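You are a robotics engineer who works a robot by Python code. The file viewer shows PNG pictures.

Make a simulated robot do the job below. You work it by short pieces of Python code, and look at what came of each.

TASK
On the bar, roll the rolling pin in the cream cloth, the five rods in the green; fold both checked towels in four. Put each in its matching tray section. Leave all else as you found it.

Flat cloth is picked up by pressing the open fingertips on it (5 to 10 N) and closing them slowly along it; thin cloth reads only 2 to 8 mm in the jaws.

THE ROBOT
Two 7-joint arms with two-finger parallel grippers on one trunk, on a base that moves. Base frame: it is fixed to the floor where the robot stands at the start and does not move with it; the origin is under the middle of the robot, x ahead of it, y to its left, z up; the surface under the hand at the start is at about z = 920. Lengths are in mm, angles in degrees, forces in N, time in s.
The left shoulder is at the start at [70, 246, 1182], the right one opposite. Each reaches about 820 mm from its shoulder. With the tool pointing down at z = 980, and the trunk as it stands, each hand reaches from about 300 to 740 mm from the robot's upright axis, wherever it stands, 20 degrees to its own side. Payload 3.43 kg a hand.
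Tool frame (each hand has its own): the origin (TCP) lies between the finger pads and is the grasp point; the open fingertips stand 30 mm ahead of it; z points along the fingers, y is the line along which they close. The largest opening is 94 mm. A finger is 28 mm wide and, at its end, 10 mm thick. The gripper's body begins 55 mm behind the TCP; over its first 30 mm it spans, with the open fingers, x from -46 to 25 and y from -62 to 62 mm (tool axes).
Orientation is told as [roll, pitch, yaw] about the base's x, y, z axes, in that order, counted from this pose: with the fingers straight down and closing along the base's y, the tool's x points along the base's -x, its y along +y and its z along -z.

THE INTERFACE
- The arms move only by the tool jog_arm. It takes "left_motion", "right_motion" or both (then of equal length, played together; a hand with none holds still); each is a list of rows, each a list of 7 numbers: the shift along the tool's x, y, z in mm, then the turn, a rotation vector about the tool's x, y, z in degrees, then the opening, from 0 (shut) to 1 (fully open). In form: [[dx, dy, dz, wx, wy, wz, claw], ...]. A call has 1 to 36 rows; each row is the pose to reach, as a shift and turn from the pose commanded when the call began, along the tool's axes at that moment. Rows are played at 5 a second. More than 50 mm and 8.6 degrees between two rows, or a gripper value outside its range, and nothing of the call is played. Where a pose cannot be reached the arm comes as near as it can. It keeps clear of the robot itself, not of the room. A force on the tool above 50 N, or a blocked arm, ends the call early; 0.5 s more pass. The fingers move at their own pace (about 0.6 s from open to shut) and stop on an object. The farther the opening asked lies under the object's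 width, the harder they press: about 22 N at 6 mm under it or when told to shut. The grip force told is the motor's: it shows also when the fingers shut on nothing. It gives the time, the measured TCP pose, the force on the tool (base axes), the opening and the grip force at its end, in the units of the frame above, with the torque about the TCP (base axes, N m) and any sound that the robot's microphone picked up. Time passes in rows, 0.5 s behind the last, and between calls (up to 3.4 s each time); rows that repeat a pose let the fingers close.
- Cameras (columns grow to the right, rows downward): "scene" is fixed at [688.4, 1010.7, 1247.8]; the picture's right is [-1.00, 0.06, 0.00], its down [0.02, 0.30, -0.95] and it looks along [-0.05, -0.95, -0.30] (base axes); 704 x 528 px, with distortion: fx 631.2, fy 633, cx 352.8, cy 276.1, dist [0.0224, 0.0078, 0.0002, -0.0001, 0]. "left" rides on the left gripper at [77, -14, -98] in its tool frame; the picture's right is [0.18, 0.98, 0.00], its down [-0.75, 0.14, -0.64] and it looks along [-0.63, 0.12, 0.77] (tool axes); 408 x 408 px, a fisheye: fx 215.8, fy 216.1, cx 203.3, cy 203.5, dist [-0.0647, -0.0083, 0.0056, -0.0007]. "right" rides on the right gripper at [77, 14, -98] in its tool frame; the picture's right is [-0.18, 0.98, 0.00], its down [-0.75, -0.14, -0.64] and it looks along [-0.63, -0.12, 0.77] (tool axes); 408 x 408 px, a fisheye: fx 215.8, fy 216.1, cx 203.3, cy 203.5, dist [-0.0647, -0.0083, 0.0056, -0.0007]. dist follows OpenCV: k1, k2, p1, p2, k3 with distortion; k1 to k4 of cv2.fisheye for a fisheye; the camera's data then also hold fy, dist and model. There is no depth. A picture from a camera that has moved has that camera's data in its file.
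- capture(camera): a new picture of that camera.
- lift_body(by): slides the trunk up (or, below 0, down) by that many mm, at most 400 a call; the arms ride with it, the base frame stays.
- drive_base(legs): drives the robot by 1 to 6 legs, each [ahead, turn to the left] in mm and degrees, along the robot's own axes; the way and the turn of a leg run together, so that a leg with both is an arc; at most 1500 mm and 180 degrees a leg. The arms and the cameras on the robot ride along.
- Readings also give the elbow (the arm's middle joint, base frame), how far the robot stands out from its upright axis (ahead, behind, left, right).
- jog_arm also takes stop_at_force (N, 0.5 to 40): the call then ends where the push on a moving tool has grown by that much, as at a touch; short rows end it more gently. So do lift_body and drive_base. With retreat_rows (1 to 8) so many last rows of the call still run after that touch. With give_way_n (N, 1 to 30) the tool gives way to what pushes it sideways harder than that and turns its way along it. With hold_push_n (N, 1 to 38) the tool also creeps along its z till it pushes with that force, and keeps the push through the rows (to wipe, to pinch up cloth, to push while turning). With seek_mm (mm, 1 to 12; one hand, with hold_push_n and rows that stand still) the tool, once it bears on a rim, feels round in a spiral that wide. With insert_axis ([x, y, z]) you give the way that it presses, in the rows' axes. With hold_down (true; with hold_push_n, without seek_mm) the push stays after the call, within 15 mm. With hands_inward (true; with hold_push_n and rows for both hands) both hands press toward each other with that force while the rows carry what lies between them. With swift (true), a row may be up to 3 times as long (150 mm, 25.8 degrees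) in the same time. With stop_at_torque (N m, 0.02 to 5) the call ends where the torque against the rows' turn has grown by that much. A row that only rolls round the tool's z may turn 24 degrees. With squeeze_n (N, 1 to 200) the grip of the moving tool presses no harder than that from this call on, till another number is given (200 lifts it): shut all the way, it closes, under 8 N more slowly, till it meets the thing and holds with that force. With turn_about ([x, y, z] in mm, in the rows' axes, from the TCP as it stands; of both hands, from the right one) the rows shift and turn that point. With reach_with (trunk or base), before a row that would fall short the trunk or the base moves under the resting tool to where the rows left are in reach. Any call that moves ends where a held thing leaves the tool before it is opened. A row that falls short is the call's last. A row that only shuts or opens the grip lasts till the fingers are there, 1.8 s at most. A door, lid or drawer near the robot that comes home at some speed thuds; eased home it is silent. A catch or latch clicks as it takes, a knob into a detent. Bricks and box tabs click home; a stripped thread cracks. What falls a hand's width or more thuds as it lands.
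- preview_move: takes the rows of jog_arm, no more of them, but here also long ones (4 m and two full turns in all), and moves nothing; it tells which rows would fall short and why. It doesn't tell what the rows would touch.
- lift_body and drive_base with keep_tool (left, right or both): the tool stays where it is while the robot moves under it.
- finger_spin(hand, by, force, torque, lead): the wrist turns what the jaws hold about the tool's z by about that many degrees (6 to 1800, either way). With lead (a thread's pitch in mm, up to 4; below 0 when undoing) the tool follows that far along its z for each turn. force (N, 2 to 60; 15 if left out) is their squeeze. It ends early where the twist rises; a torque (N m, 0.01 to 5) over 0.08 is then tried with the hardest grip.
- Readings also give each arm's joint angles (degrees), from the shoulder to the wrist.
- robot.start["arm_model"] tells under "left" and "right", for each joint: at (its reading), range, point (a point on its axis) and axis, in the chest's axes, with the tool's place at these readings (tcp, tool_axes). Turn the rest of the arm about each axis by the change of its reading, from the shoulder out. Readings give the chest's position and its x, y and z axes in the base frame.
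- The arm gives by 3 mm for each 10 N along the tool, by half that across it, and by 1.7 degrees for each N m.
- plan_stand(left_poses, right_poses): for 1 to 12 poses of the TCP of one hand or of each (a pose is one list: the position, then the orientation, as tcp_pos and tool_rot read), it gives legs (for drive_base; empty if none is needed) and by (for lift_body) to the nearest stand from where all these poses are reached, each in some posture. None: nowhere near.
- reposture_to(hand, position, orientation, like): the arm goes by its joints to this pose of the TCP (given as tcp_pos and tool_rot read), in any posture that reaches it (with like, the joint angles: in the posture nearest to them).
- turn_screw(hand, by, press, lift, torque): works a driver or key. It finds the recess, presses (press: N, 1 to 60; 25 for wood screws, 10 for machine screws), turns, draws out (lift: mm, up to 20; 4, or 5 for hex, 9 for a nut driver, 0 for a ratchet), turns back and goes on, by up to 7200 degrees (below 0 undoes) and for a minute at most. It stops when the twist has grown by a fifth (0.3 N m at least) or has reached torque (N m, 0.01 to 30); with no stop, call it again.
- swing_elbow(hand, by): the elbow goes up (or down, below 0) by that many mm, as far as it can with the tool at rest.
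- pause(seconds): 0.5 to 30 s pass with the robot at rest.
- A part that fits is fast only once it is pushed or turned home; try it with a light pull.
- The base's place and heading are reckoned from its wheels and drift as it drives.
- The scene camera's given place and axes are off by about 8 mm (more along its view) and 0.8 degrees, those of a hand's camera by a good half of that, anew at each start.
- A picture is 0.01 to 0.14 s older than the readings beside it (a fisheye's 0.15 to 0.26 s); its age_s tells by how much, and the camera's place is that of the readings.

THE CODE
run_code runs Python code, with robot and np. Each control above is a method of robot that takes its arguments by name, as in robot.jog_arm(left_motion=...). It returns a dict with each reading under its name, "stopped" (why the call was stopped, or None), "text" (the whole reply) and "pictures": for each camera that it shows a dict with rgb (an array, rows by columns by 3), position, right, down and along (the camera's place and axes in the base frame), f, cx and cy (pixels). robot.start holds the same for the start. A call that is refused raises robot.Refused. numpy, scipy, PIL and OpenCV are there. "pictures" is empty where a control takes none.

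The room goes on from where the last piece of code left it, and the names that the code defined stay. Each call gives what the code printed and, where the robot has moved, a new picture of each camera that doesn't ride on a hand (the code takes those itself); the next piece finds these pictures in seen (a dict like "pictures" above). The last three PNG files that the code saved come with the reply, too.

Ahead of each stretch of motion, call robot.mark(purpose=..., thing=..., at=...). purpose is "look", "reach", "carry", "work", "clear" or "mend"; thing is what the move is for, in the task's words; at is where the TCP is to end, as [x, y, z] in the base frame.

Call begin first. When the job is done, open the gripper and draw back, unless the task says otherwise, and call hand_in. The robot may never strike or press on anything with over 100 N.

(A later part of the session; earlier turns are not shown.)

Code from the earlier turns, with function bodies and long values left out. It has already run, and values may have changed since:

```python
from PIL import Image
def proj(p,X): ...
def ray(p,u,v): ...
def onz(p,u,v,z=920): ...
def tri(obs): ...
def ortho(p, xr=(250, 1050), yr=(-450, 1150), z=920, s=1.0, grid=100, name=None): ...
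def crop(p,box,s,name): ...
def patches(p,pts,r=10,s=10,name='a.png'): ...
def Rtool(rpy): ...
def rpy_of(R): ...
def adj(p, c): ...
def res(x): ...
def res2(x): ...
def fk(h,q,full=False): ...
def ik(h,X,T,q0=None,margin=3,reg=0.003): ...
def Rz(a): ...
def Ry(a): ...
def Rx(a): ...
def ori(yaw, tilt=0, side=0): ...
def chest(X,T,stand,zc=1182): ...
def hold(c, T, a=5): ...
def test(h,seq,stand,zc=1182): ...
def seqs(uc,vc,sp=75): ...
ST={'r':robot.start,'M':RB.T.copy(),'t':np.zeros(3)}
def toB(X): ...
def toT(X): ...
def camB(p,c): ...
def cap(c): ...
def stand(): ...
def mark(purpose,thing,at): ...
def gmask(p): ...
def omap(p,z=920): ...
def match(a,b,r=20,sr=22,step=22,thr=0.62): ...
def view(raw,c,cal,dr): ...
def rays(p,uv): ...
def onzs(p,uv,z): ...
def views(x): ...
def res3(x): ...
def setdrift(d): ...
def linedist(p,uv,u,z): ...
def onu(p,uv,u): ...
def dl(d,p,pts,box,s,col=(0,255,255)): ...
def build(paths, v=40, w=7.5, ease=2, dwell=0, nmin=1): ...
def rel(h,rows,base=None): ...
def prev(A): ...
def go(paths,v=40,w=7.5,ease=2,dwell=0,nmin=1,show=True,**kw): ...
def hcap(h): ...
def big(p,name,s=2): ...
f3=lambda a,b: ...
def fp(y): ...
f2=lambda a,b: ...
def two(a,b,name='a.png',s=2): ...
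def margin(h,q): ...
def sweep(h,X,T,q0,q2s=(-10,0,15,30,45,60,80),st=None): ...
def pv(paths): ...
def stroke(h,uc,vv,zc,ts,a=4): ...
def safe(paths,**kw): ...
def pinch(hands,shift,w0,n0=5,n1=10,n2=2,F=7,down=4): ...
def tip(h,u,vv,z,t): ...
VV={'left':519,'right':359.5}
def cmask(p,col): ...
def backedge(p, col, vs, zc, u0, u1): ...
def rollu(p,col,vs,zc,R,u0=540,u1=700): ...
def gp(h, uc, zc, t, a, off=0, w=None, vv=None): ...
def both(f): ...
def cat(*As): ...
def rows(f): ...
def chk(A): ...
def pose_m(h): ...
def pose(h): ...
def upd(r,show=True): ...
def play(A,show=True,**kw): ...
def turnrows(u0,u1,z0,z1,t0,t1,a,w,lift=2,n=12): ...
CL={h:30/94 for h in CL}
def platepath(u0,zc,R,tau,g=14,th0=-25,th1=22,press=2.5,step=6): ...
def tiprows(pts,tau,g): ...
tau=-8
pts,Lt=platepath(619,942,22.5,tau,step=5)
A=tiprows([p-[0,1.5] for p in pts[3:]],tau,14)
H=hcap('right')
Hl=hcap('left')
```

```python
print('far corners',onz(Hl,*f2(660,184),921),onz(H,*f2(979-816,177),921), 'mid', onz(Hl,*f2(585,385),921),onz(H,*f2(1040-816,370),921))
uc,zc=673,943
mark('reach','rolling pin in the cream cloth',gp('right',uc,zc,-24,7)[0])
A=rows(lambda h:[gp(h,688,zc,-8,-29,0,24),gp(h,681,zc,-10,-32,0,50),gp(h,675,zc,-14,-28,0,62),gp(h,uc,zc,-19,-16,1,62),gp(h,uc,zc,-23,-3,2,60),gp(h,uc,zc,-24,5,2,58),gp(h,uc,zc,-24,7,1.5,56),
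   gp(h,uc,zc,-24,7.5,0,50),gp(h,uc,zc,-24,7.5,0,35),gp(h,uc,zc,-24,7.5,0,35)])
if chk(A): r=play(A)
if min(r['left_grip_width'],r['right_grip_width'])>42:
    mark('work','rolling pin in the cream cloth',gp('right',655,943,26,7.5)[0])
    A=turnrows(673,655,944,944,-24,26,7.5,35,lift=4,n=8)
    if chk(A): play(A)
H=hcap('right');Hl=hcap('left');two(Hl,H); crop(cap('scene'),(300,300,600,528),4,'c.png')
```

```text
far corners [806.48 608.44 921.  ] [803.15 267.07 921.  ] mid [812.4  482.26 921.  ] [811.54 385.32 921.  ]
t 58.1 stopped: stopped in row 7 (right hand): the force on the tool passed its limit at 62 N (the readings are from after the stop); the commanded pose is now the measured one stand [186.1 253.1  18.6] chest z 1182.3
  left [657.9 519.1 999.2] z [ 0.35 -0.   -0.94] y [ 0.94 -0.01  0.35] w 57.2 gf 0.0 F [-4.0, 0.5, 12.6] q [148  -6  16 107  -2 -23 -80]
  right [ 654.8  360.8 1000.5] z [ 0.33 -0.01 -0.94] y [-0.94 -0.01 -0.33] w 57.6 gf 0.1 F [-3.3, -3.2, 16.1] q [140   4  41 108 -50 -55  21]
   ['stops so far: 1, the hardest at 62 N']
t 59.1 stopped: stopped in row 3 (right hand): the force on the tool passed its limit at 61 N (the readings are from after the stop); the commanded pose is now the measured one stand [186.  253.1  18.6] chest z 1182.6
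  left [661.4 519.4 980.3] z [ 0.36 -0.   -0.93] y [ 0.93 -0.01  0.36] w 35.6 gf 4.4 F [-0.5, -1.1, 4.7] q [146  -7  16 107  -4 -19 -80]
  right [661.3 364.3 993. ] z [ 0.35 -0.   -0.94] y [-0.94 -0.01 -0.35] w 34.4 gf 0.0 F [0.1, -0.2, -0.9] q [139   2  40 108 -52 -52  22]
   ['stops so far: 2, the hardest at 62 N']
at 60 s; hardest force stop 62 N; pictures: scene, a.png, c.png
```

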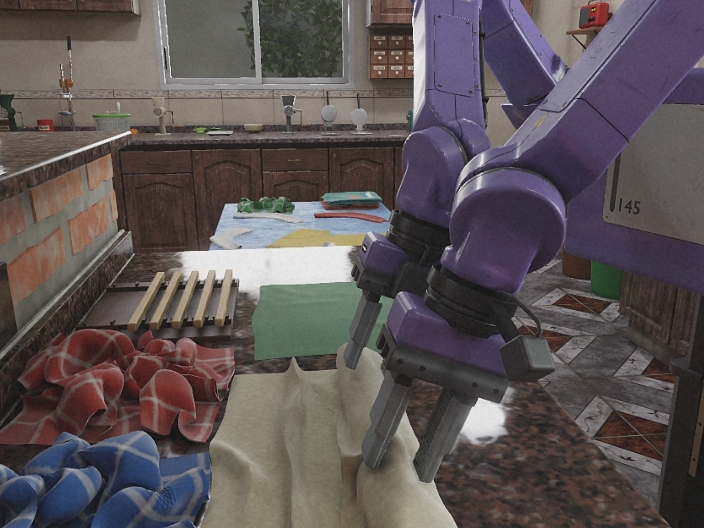

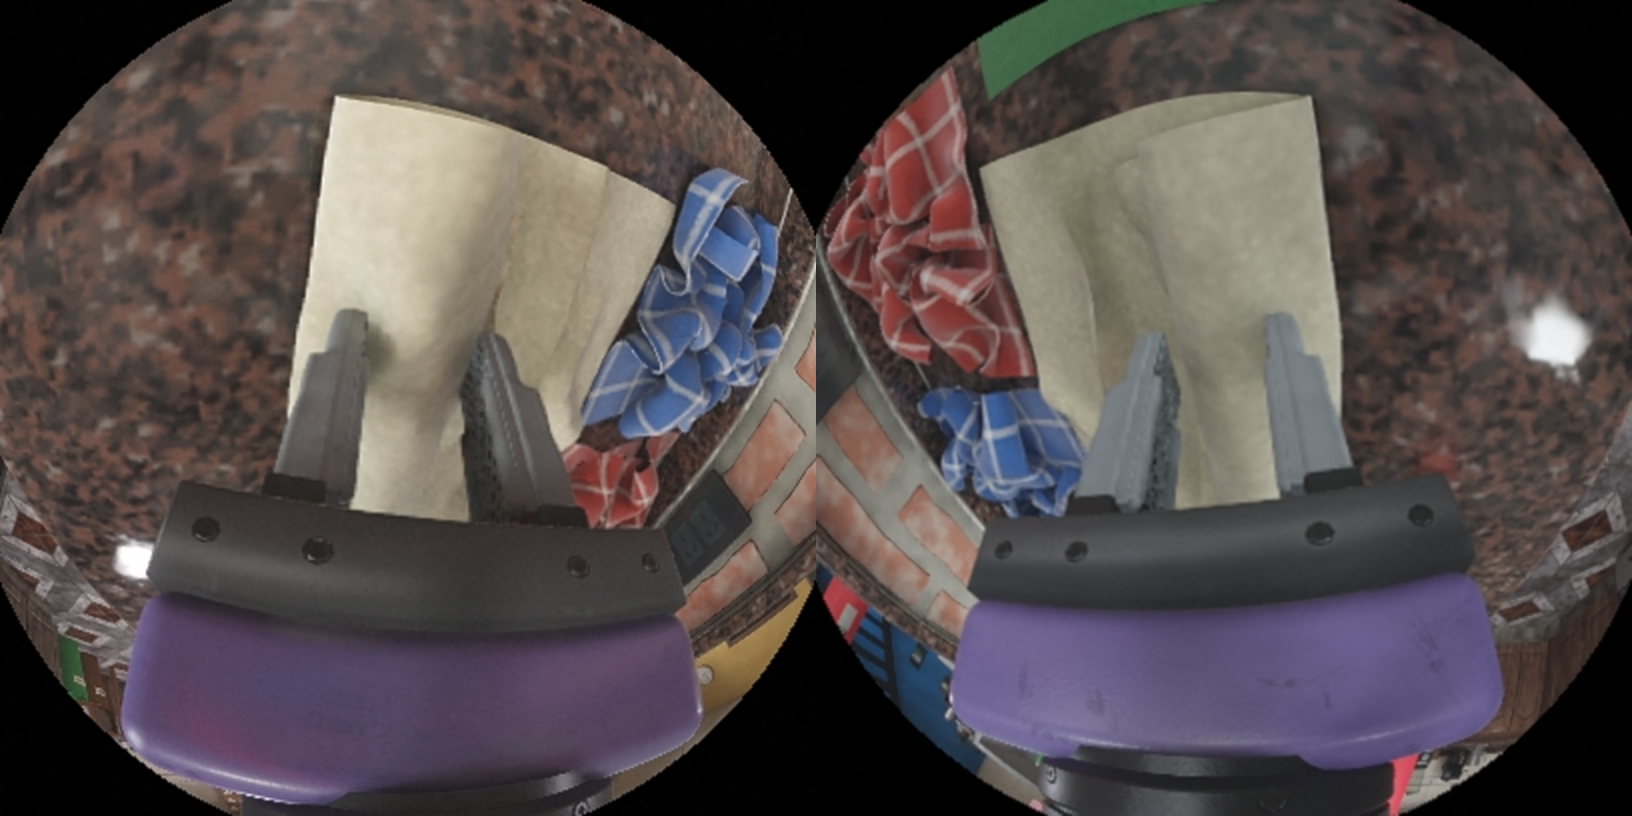

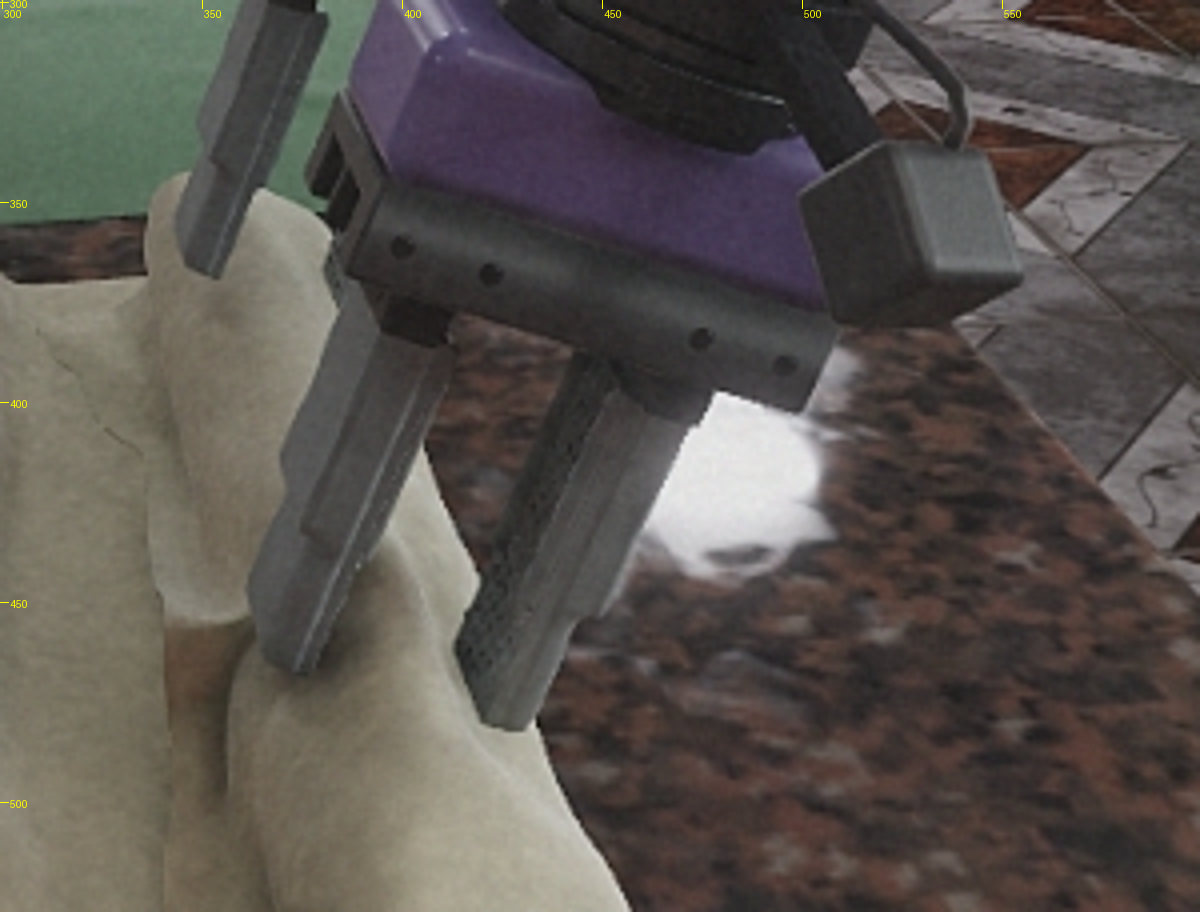

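```python
CMD={'left':None,'right':None}; CL={h:ST['r'][h+'_grip_width']/94 for h in CL}
class Halt(Exception): pass
_play=play
def play(A,show=True,ok=False,**kw):
    r=_play(A,show,**kw)
    if (r['stopped'] and not ('stop_at_force' in kw and 'as much as was asked' in r['stopped']) and not ok) or 'out of reach' in r['text']:
        if not show: upd(r)
        raise Halt(r['stopped'] or 'fell short')
    return r
mark('mend','rolling pin in the cream cloth',tip('right',672,360,1000,-10)[0])
A=build(both(lambda h:[(pose(h)[0]+[-3,0,15],None,38),tip(h,672,VV[h],1000,-10)+(70,)]),v=15,ease=1)
if chk(A): play(A)
H=hcap('right');Hl=hcap('left');two(Hl,H); Sc=cap('scene'); crop(Sc,(200,300,520,528),4,'c.png')
```

```text
t 61.1 stopped: None stand [185.8 253.   18.6] chest z 1183.2
  left [ 667.4  519.8 1027.8] z [ 0.17 -0.   -0.99] y [0.99 0.   0.17] w 69.6 gf 0.1 F [-0.6, -0.7, -0.8] q [146  -5  18  96   4 -48 -73]
  right [ 667.   358.8 1029.8] z [ 0.17  0.01 -0.99] y [-0.99 -0.   -0.17] w 70.4 gf 0.1 F [0.0, -0.2, -0.7] q [137  11  44 102 -36 -64   9]
   ['stops so far: 2, the hardest at 62 N']
at 61 s; pictures: scene, a.png, c.png
```

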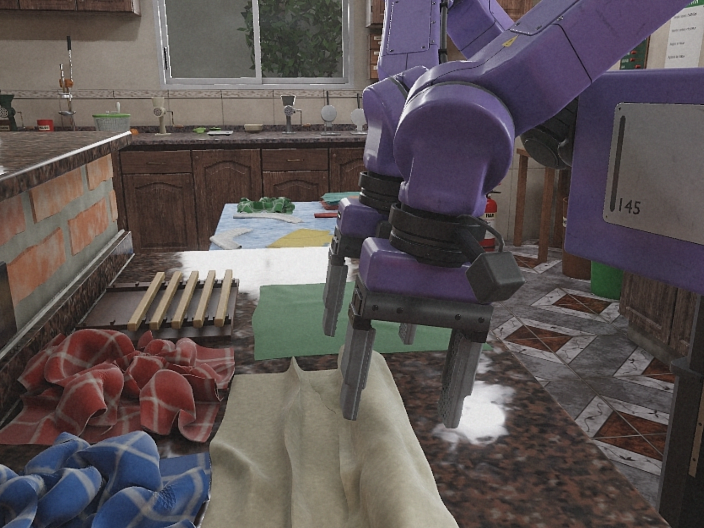

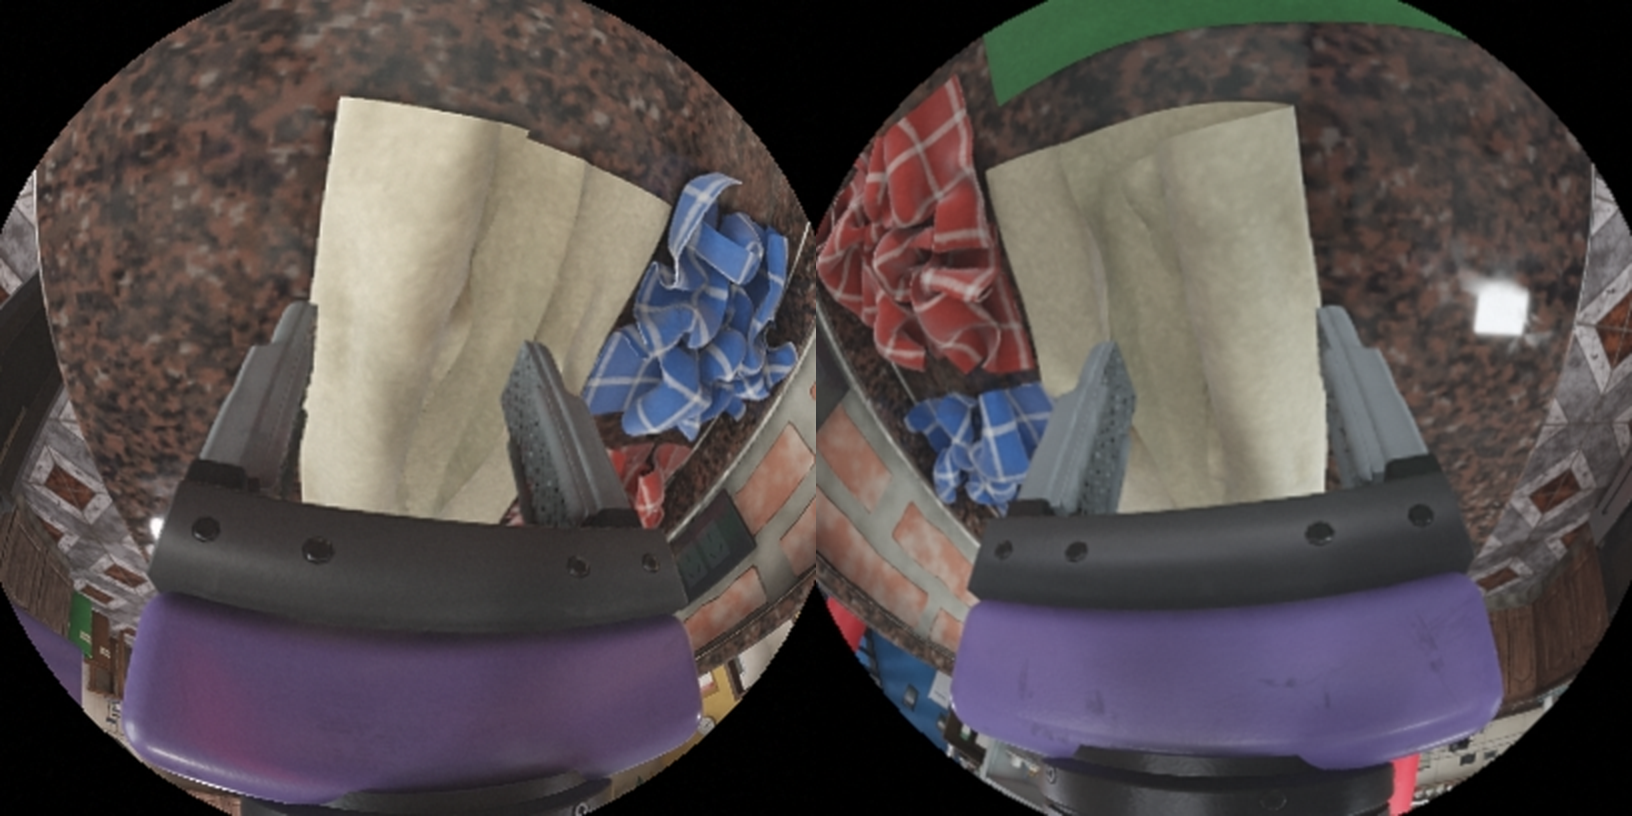

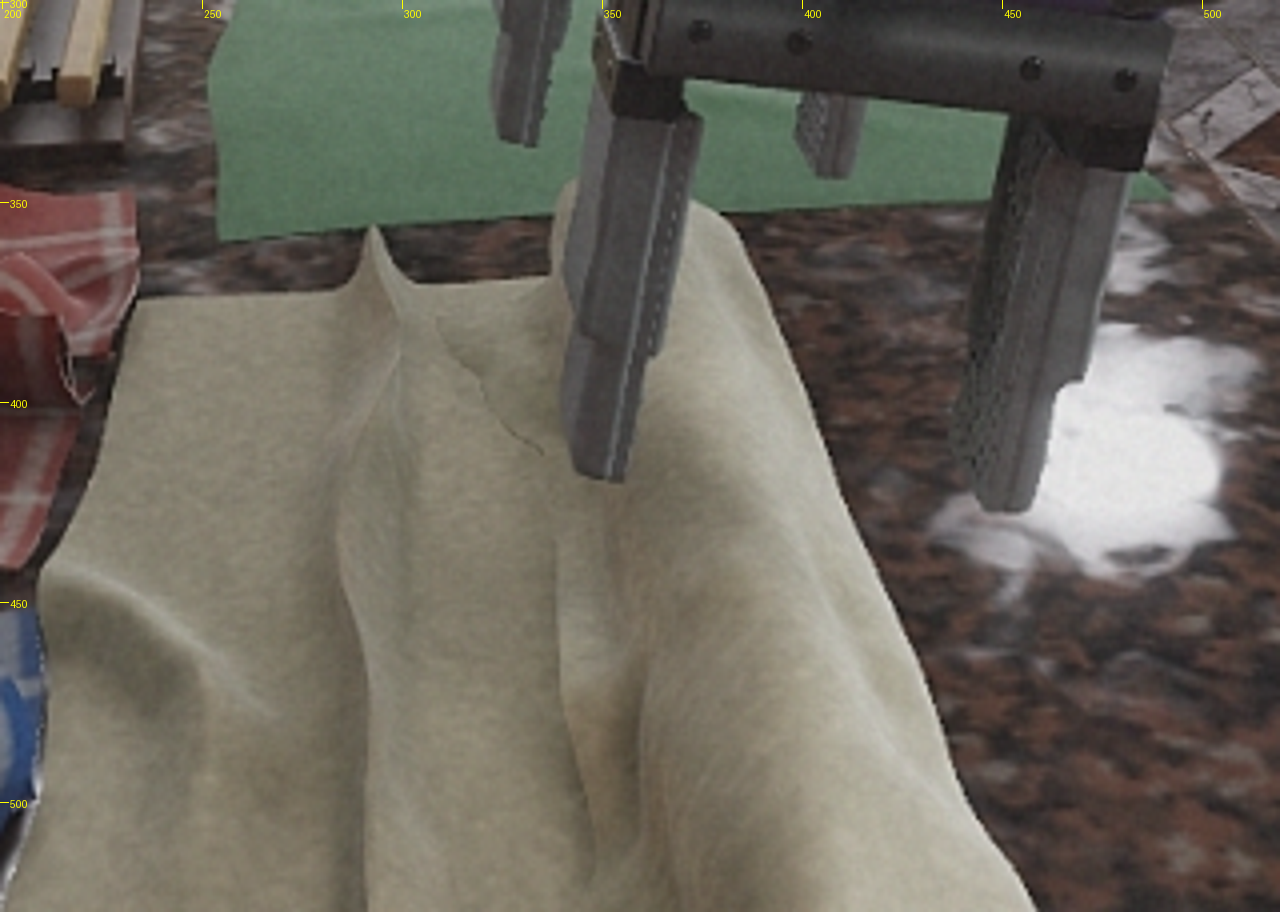

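```python
def enh(p,lo=70,hi=210):
    q=dict(p); q['rgb']=np.clip((p['rgb'].astype(float)-lo)*255/(hi-lo),0,255).astype(np.uint8); return q
a=ortho(enh(Hl),xr=(600,850),yr=(330,640),z=945,s=2.5,grid=20);b=ortho(enh(H),xr=(600,850),yr=(240,550),z=945,s=2.5,grid=20)
W=Image.new('RGB',(a.width+b.width,a.height));W.paste(a,(0,0));W.paste(b,(a.width,0));W.save('a.png')
print(Hl['position'],H['position'])
```

```text
[ 634.08  600.05 1119.64] [ 635.96  275.69 1126.25]
at 61 s; pictures: a.png
```

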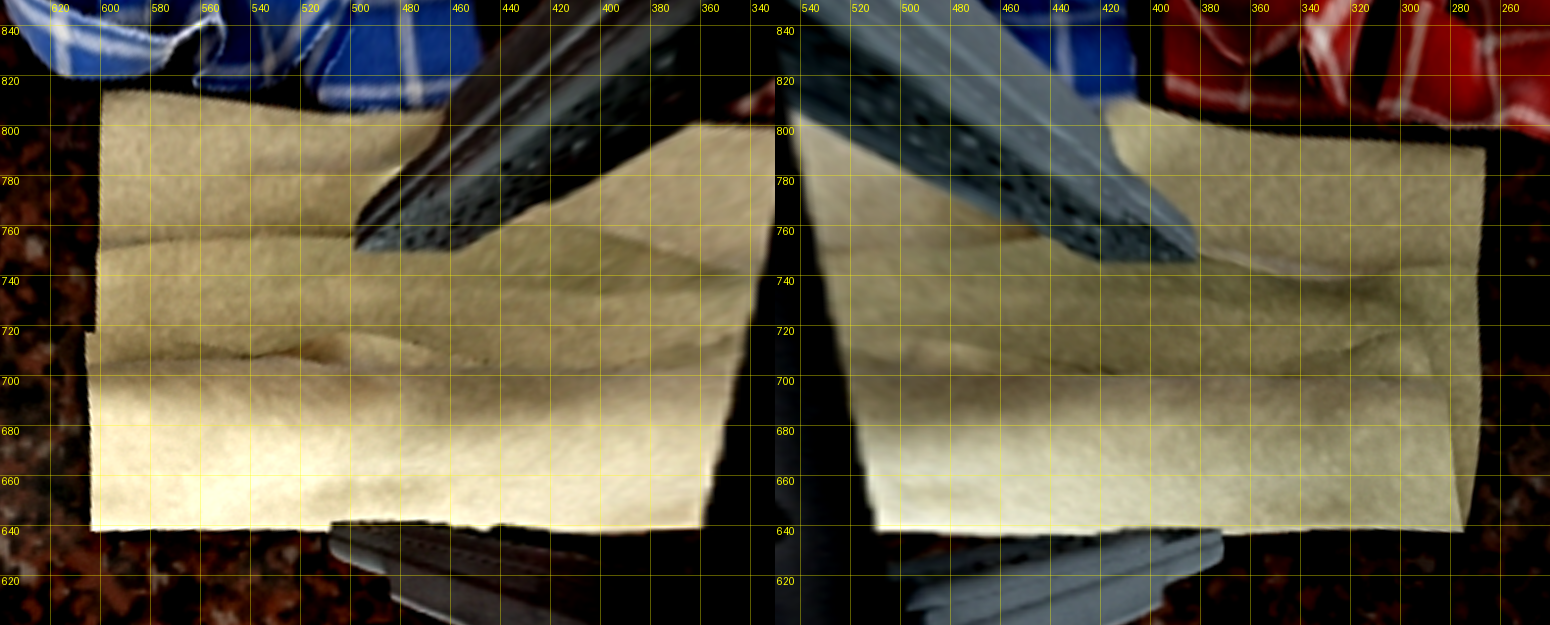

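```python
uc,zc=677,942.5
mark('mend','rolling pin in the cream cloth',gp('right',uc,zc,-22,7)[0])
A=build(both(lambda h:[gp(h,uc,zc,-16,-25,3,68),gp(h,uc,zc,-22,6,3,62)]),v=12,ease=0)
if chk(A): r=play(A,stop_at_force=10)
if not r['stopped']:
    r=play(rows(lambda h:[gp(h,uc,zc,-23,7.5,0,52),gp(h,uc,zc,-23,7.5,0,42),gp(h,uc,zc,-23,7.5,0,34),gp(h,uc,zc,-23,7.5,0,34)]))
H=hcap('right');Hl=hcap('left');two(Hl,H)
```

```text
t 64.4 stopped: None stand [185.8 253.   18.6] chest z 1183.4
  left [670.2 519.5 965.1] z [ 0.37  0.   -0.93] y [0.93 0.   0.37] w 61.8 gf 0.0 F [-1.3, -1.3, -0.4] q [142  -8  16 105  -5 -18 -79]
  right [670.8 360.2 966.1] z [ 0.38 -0.   -0.93] y [-0.93 -0.   -0.38] w 61.6 gf 0.1 F [0.0, -0.2, 0.1] q [137  -2  36 108 -58 -47  25]
   ['stops so far: 2, the hardest at 62 N']
t 65.7 stopped: None stand [185.8 253.   18.6] chest z 1183.4
  left [668.3 518.9 963.9] z [ 0.39 -0.   -0.92] y [0.92 0.   0.39] w 43.4 gf 21.6 F [-1.0, -0.9, 0.5] q [143  -8  15 106  -6 -15 -79]
  right [668.6 359.1 964.1] z [ 0.39  0.   -0.92] y [-0.92  0.   -0.39] w 43.6 gf 21.3 F [0.6, -0.2, 2.7] q [138  -3  35 109 -59 -46  26]
   ['stops so far: 2, the hardest at 62 N']
at 66 s; pictures: scene, a.png
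```

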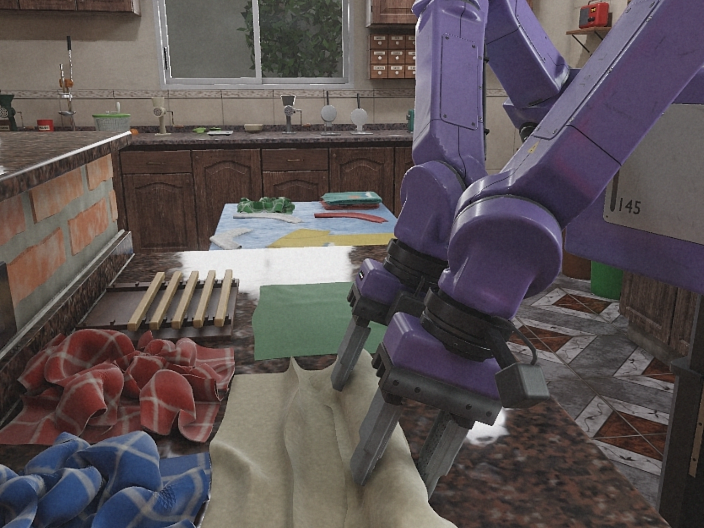

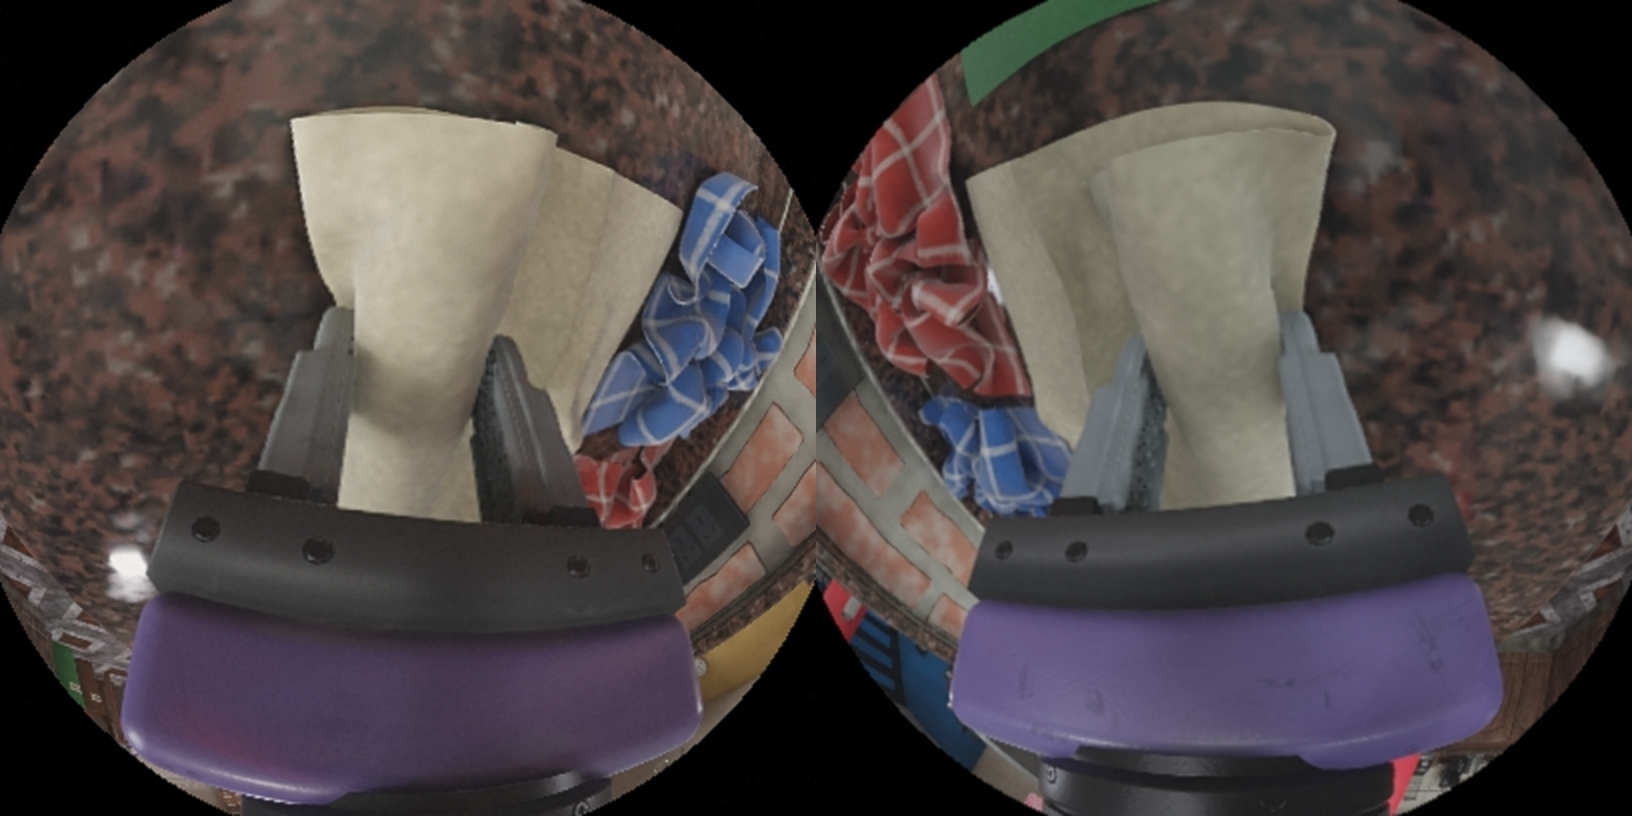

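```python
mark('work','rolling pin in the cream cloth',gp('right',602,949,44,7.5)[0])
A=build(both(lambda h:[gp(h,660,947,-18,7.5,0,34),gp(h,622,948,-2,7.5,0,34),gp(h,604,948,20,7.5,0,34),gp(h,602,949,44,7.5,0,34)]),v=16,w=7,ease=1)
if chk(A): play(A)
H=hcap('right');Hl=hcap('left');two(Hl,H)
print('far corners',onz(cap('scene'),250,374,921))
```

```text
t 68.3 stopped: None stand [185.8 253.   18.6] chest z 1183.8
  left [618.7 519.1 964.7] z [-0.69  0.   -0.72] y [ 0.72 -0.   -0.69] w 43.6 gf 21.4 F [1.7, -0.6, 0.9] q [ 111  -12   15   55   35 -126  -42]
  right [618.7 359.9 965.3] z [-0.69 -0.   -0.72] y [-0.72  0.    0.69] w 43.6 gf 20.9 F [-0.5, 1.0, 4.7] q [ 106   14   52   75    8 -102   -3]
   ['stops so far: 2, the hardest at 62 N']
far corners [796.03 270.1  921.  ]
at 68 s; pictures: scene, a.png
```

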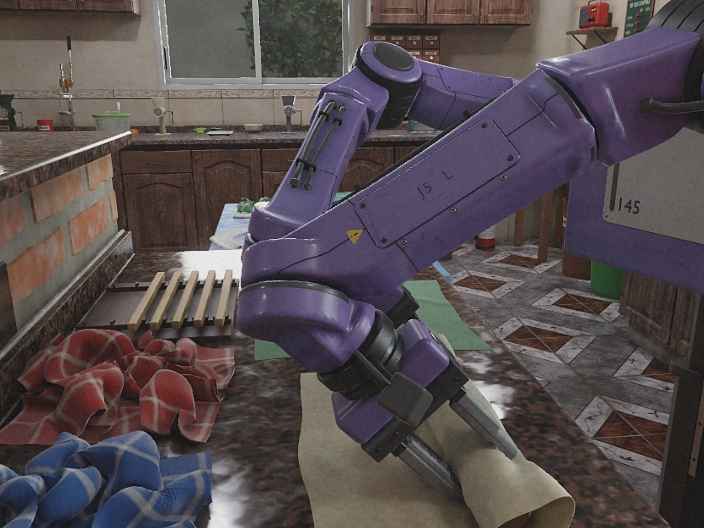

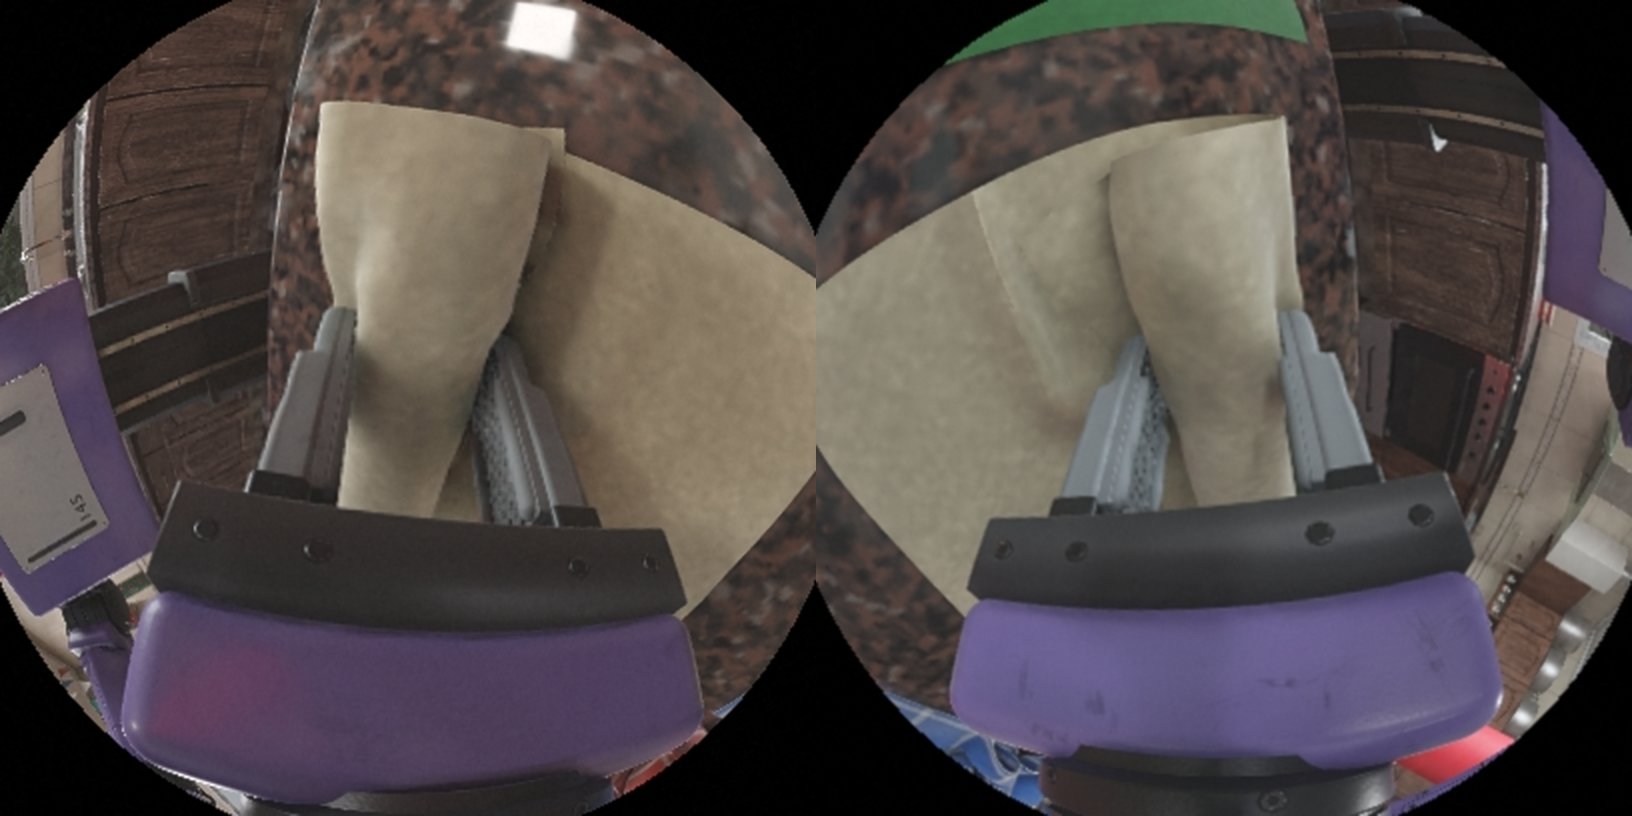

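```python
Sc=cap('scene'); crop(enh(Sc,30,200),(280,320,600,528),4,'c.png')
a=ortho(enh(Hl,40,200),xr=(520,780),yr=(330,640),z=940,s=2.5,grid=20);b=ortho(enh(H,40,200),xr=(520,780),yr=(240,550),z=940,s=2.5,grid=20)
W=Image.new('RGB',(a.width+b.width,a.height));W.paste(a,(0,0));W.paste(b,(a.width,0));W.save('a.png')
print(Hl['position'],H['position'],onz(Sc,301,373.5,921),onz(Sc,311,500,921))
def onv(p,uv,vv):
    d=ray(p,*uv); return p['position']+d*(vv-p['position'][1])/d[1]
print([onv(Sc,a,607) for a in[(575,505),(568,496),(530,512),(500,525)]])
```

```text
[ 674.14  598.88 1046.85] [ 678.05  277.8  1048.24] [736.61 276.94 921.  ] [741.04 512.79 921.  ]
[array([564.27, 607.  , 969.17]), array([570.09, 607.  , 976.9 ]), array([596.4 , 607.  , 966.58]), array([617.17, 607.  , 958.17])]
at 68 s; pictures: c.png, a.png
```

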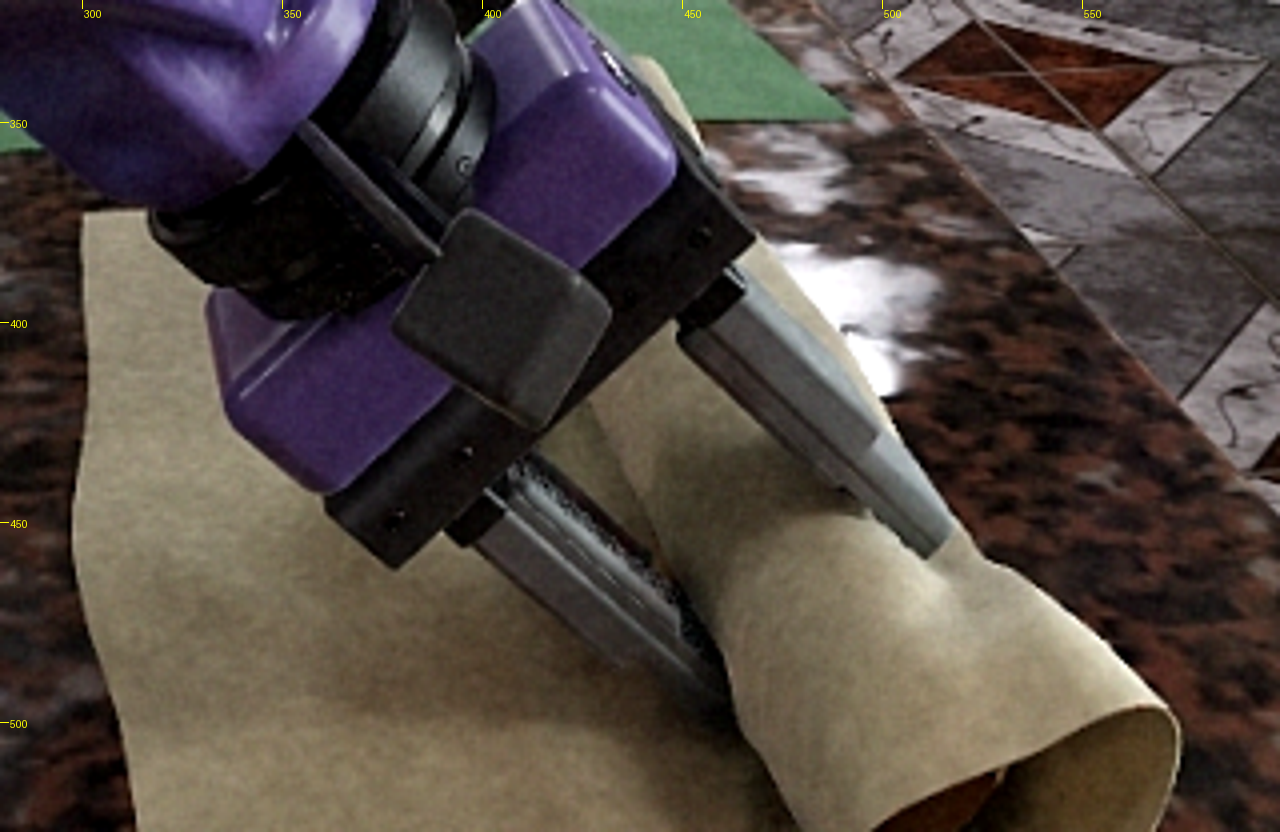

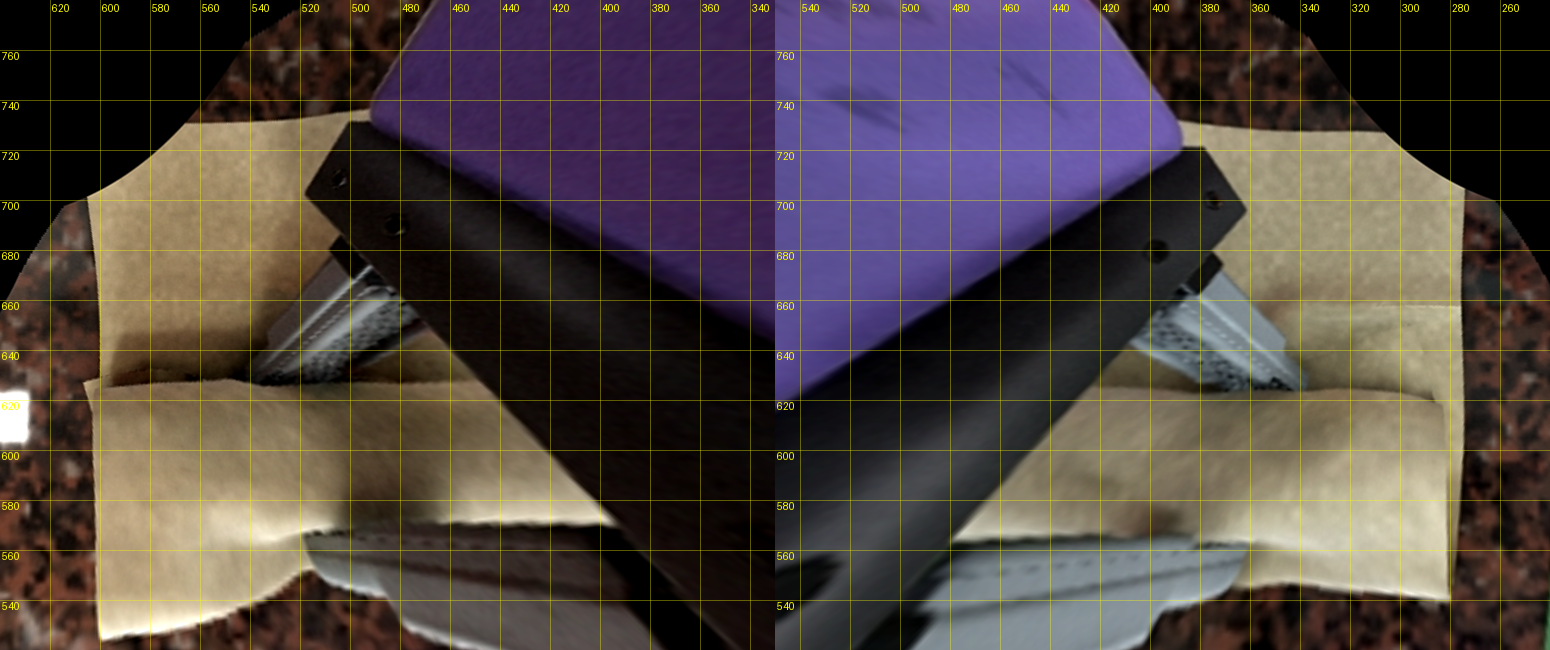

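```python
uc=602
mark('mend','rolling pin in the cream cloth',gp('right',uc,942.5,-4,7)[0])
A=rows(lambda h:[gp(h,uc,950,44,7,-1,44),gp(h,uc,950,44,7,-2.5,49),gp(h,uc,949,43,6,-2.5,50),gp(h,uc-3,944,39,-1,-2,53),gp(h,uc-2,943,32,-3,0,58)]
   +[gp(h,uc,942.5,t,a,0,60) for t,a in((24,-2),(16,0),(8,3),(1,6),(-4,7),(-4,7))])
if chk(A): play(A)
two(hcap('left'),hcap('right'),'b.png'); crop(enh(cap('scene'),30,200),(280,320,600,528),4,'c.png')
```

```text
t 71.0 stopped: None stand [185.8 253.   18.6] chest z 1184.4
  left [599.6 518.7 965.5] z [ 0.07  0.   -1.  ] y [ 1.   -0.    0.07] w 58.2 gf 0.1 F [0.0, -1.3, 0.3] q [146  -5  17 109   0 -38 -74]
  right [601.1 359.6 963.9] z [ 0.07 -0.   -1.  ] y [-1.    0.01 -0.07] w 60.0 gf 0.1 F [-0.2, -0.3, -0.3] q [133   7  44 110 -40 -55  15]
   ['stops so far: 2, the hardest at 62 N']
at 71 s; pictures: scene, b.png, c.png
```

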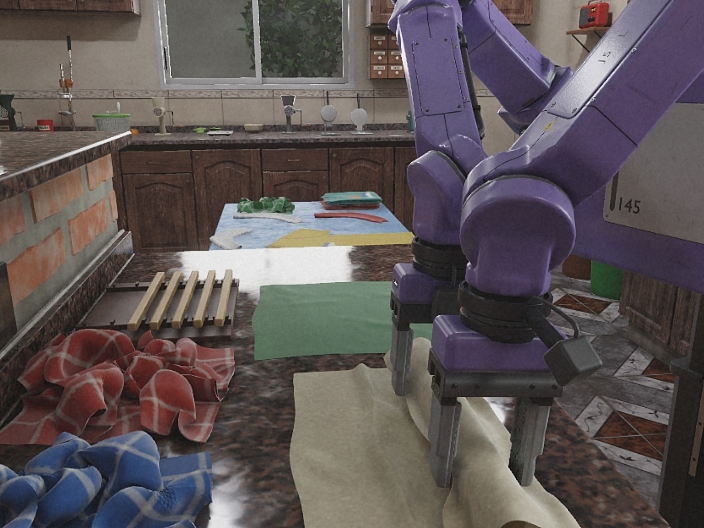

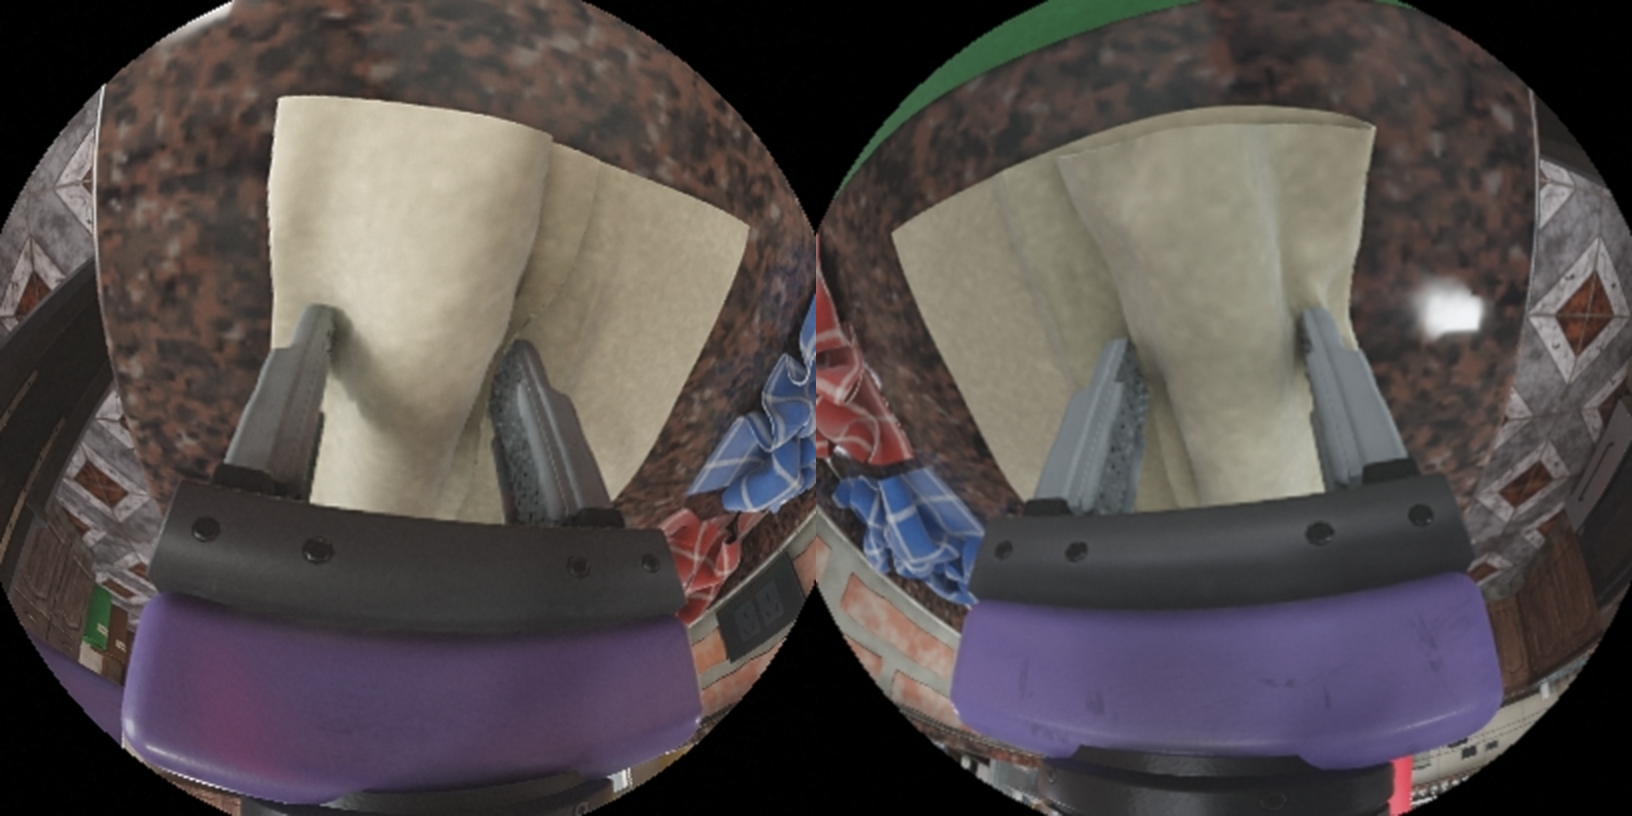

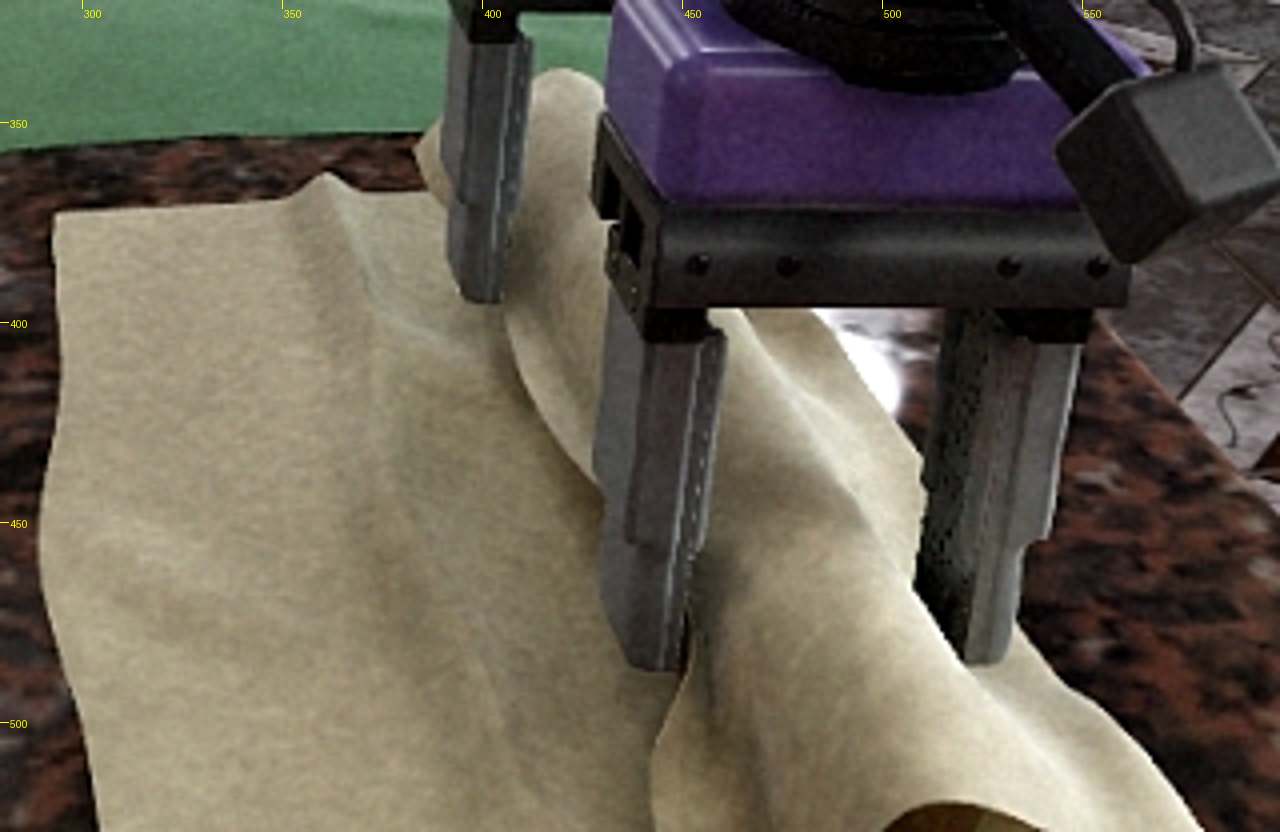

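```python
mark('mend','rolling pin in the cream cloth',gp('right',572,953,15,7)[0])
A=rows(lambda h:[gp(h,uc,942.5,-4,7,0,50),gp(h,uc,942.5,-4,7,0,40),gp(h,uc,942.5,-4,7,0,34),gp(h,uc,942.5,-4,7,0,34),gp(h,uc-1,947,-2,7,0,34),gp(h,uc-6,952,2,7,0,34),gp(h,uc-14,954,7,7,0,34),gp(h,uc-23,954,12,7,0,34),gp(h,uc-30,953,15,7,0,34)])
if chk(A): play(A)
two(hcap('left'),hcap('right'),'b.png'); crop(enh(cap('scene'),30,200),(280,320,600,528),4,'c.png')
```

```text
t 74.3 stopped: None stand [185.8 253.   18.6] chest z 1183.3
  left [577.9 519.9 974.6] z [-0.26 -0.   -0.97] y [ 0.97 -0.   -0.26] w 43.8 gf 21.4 F [0.3, -0.2, 0.1] q [140  -6  17  98  11 -67 -68]
  right [577.1 360.2 975.1] z [-0.25 -0.   -0.97] y [-0.97  0.    0.25] w 43.6 gf 21.8 F [0.7, 0.2, -1.0] q [125  14  49 104 -22 -69   5]
   ['stops so far: 2, the hardest at 62 N']
at 74 s; pictures: scene, b.png, c.png
```

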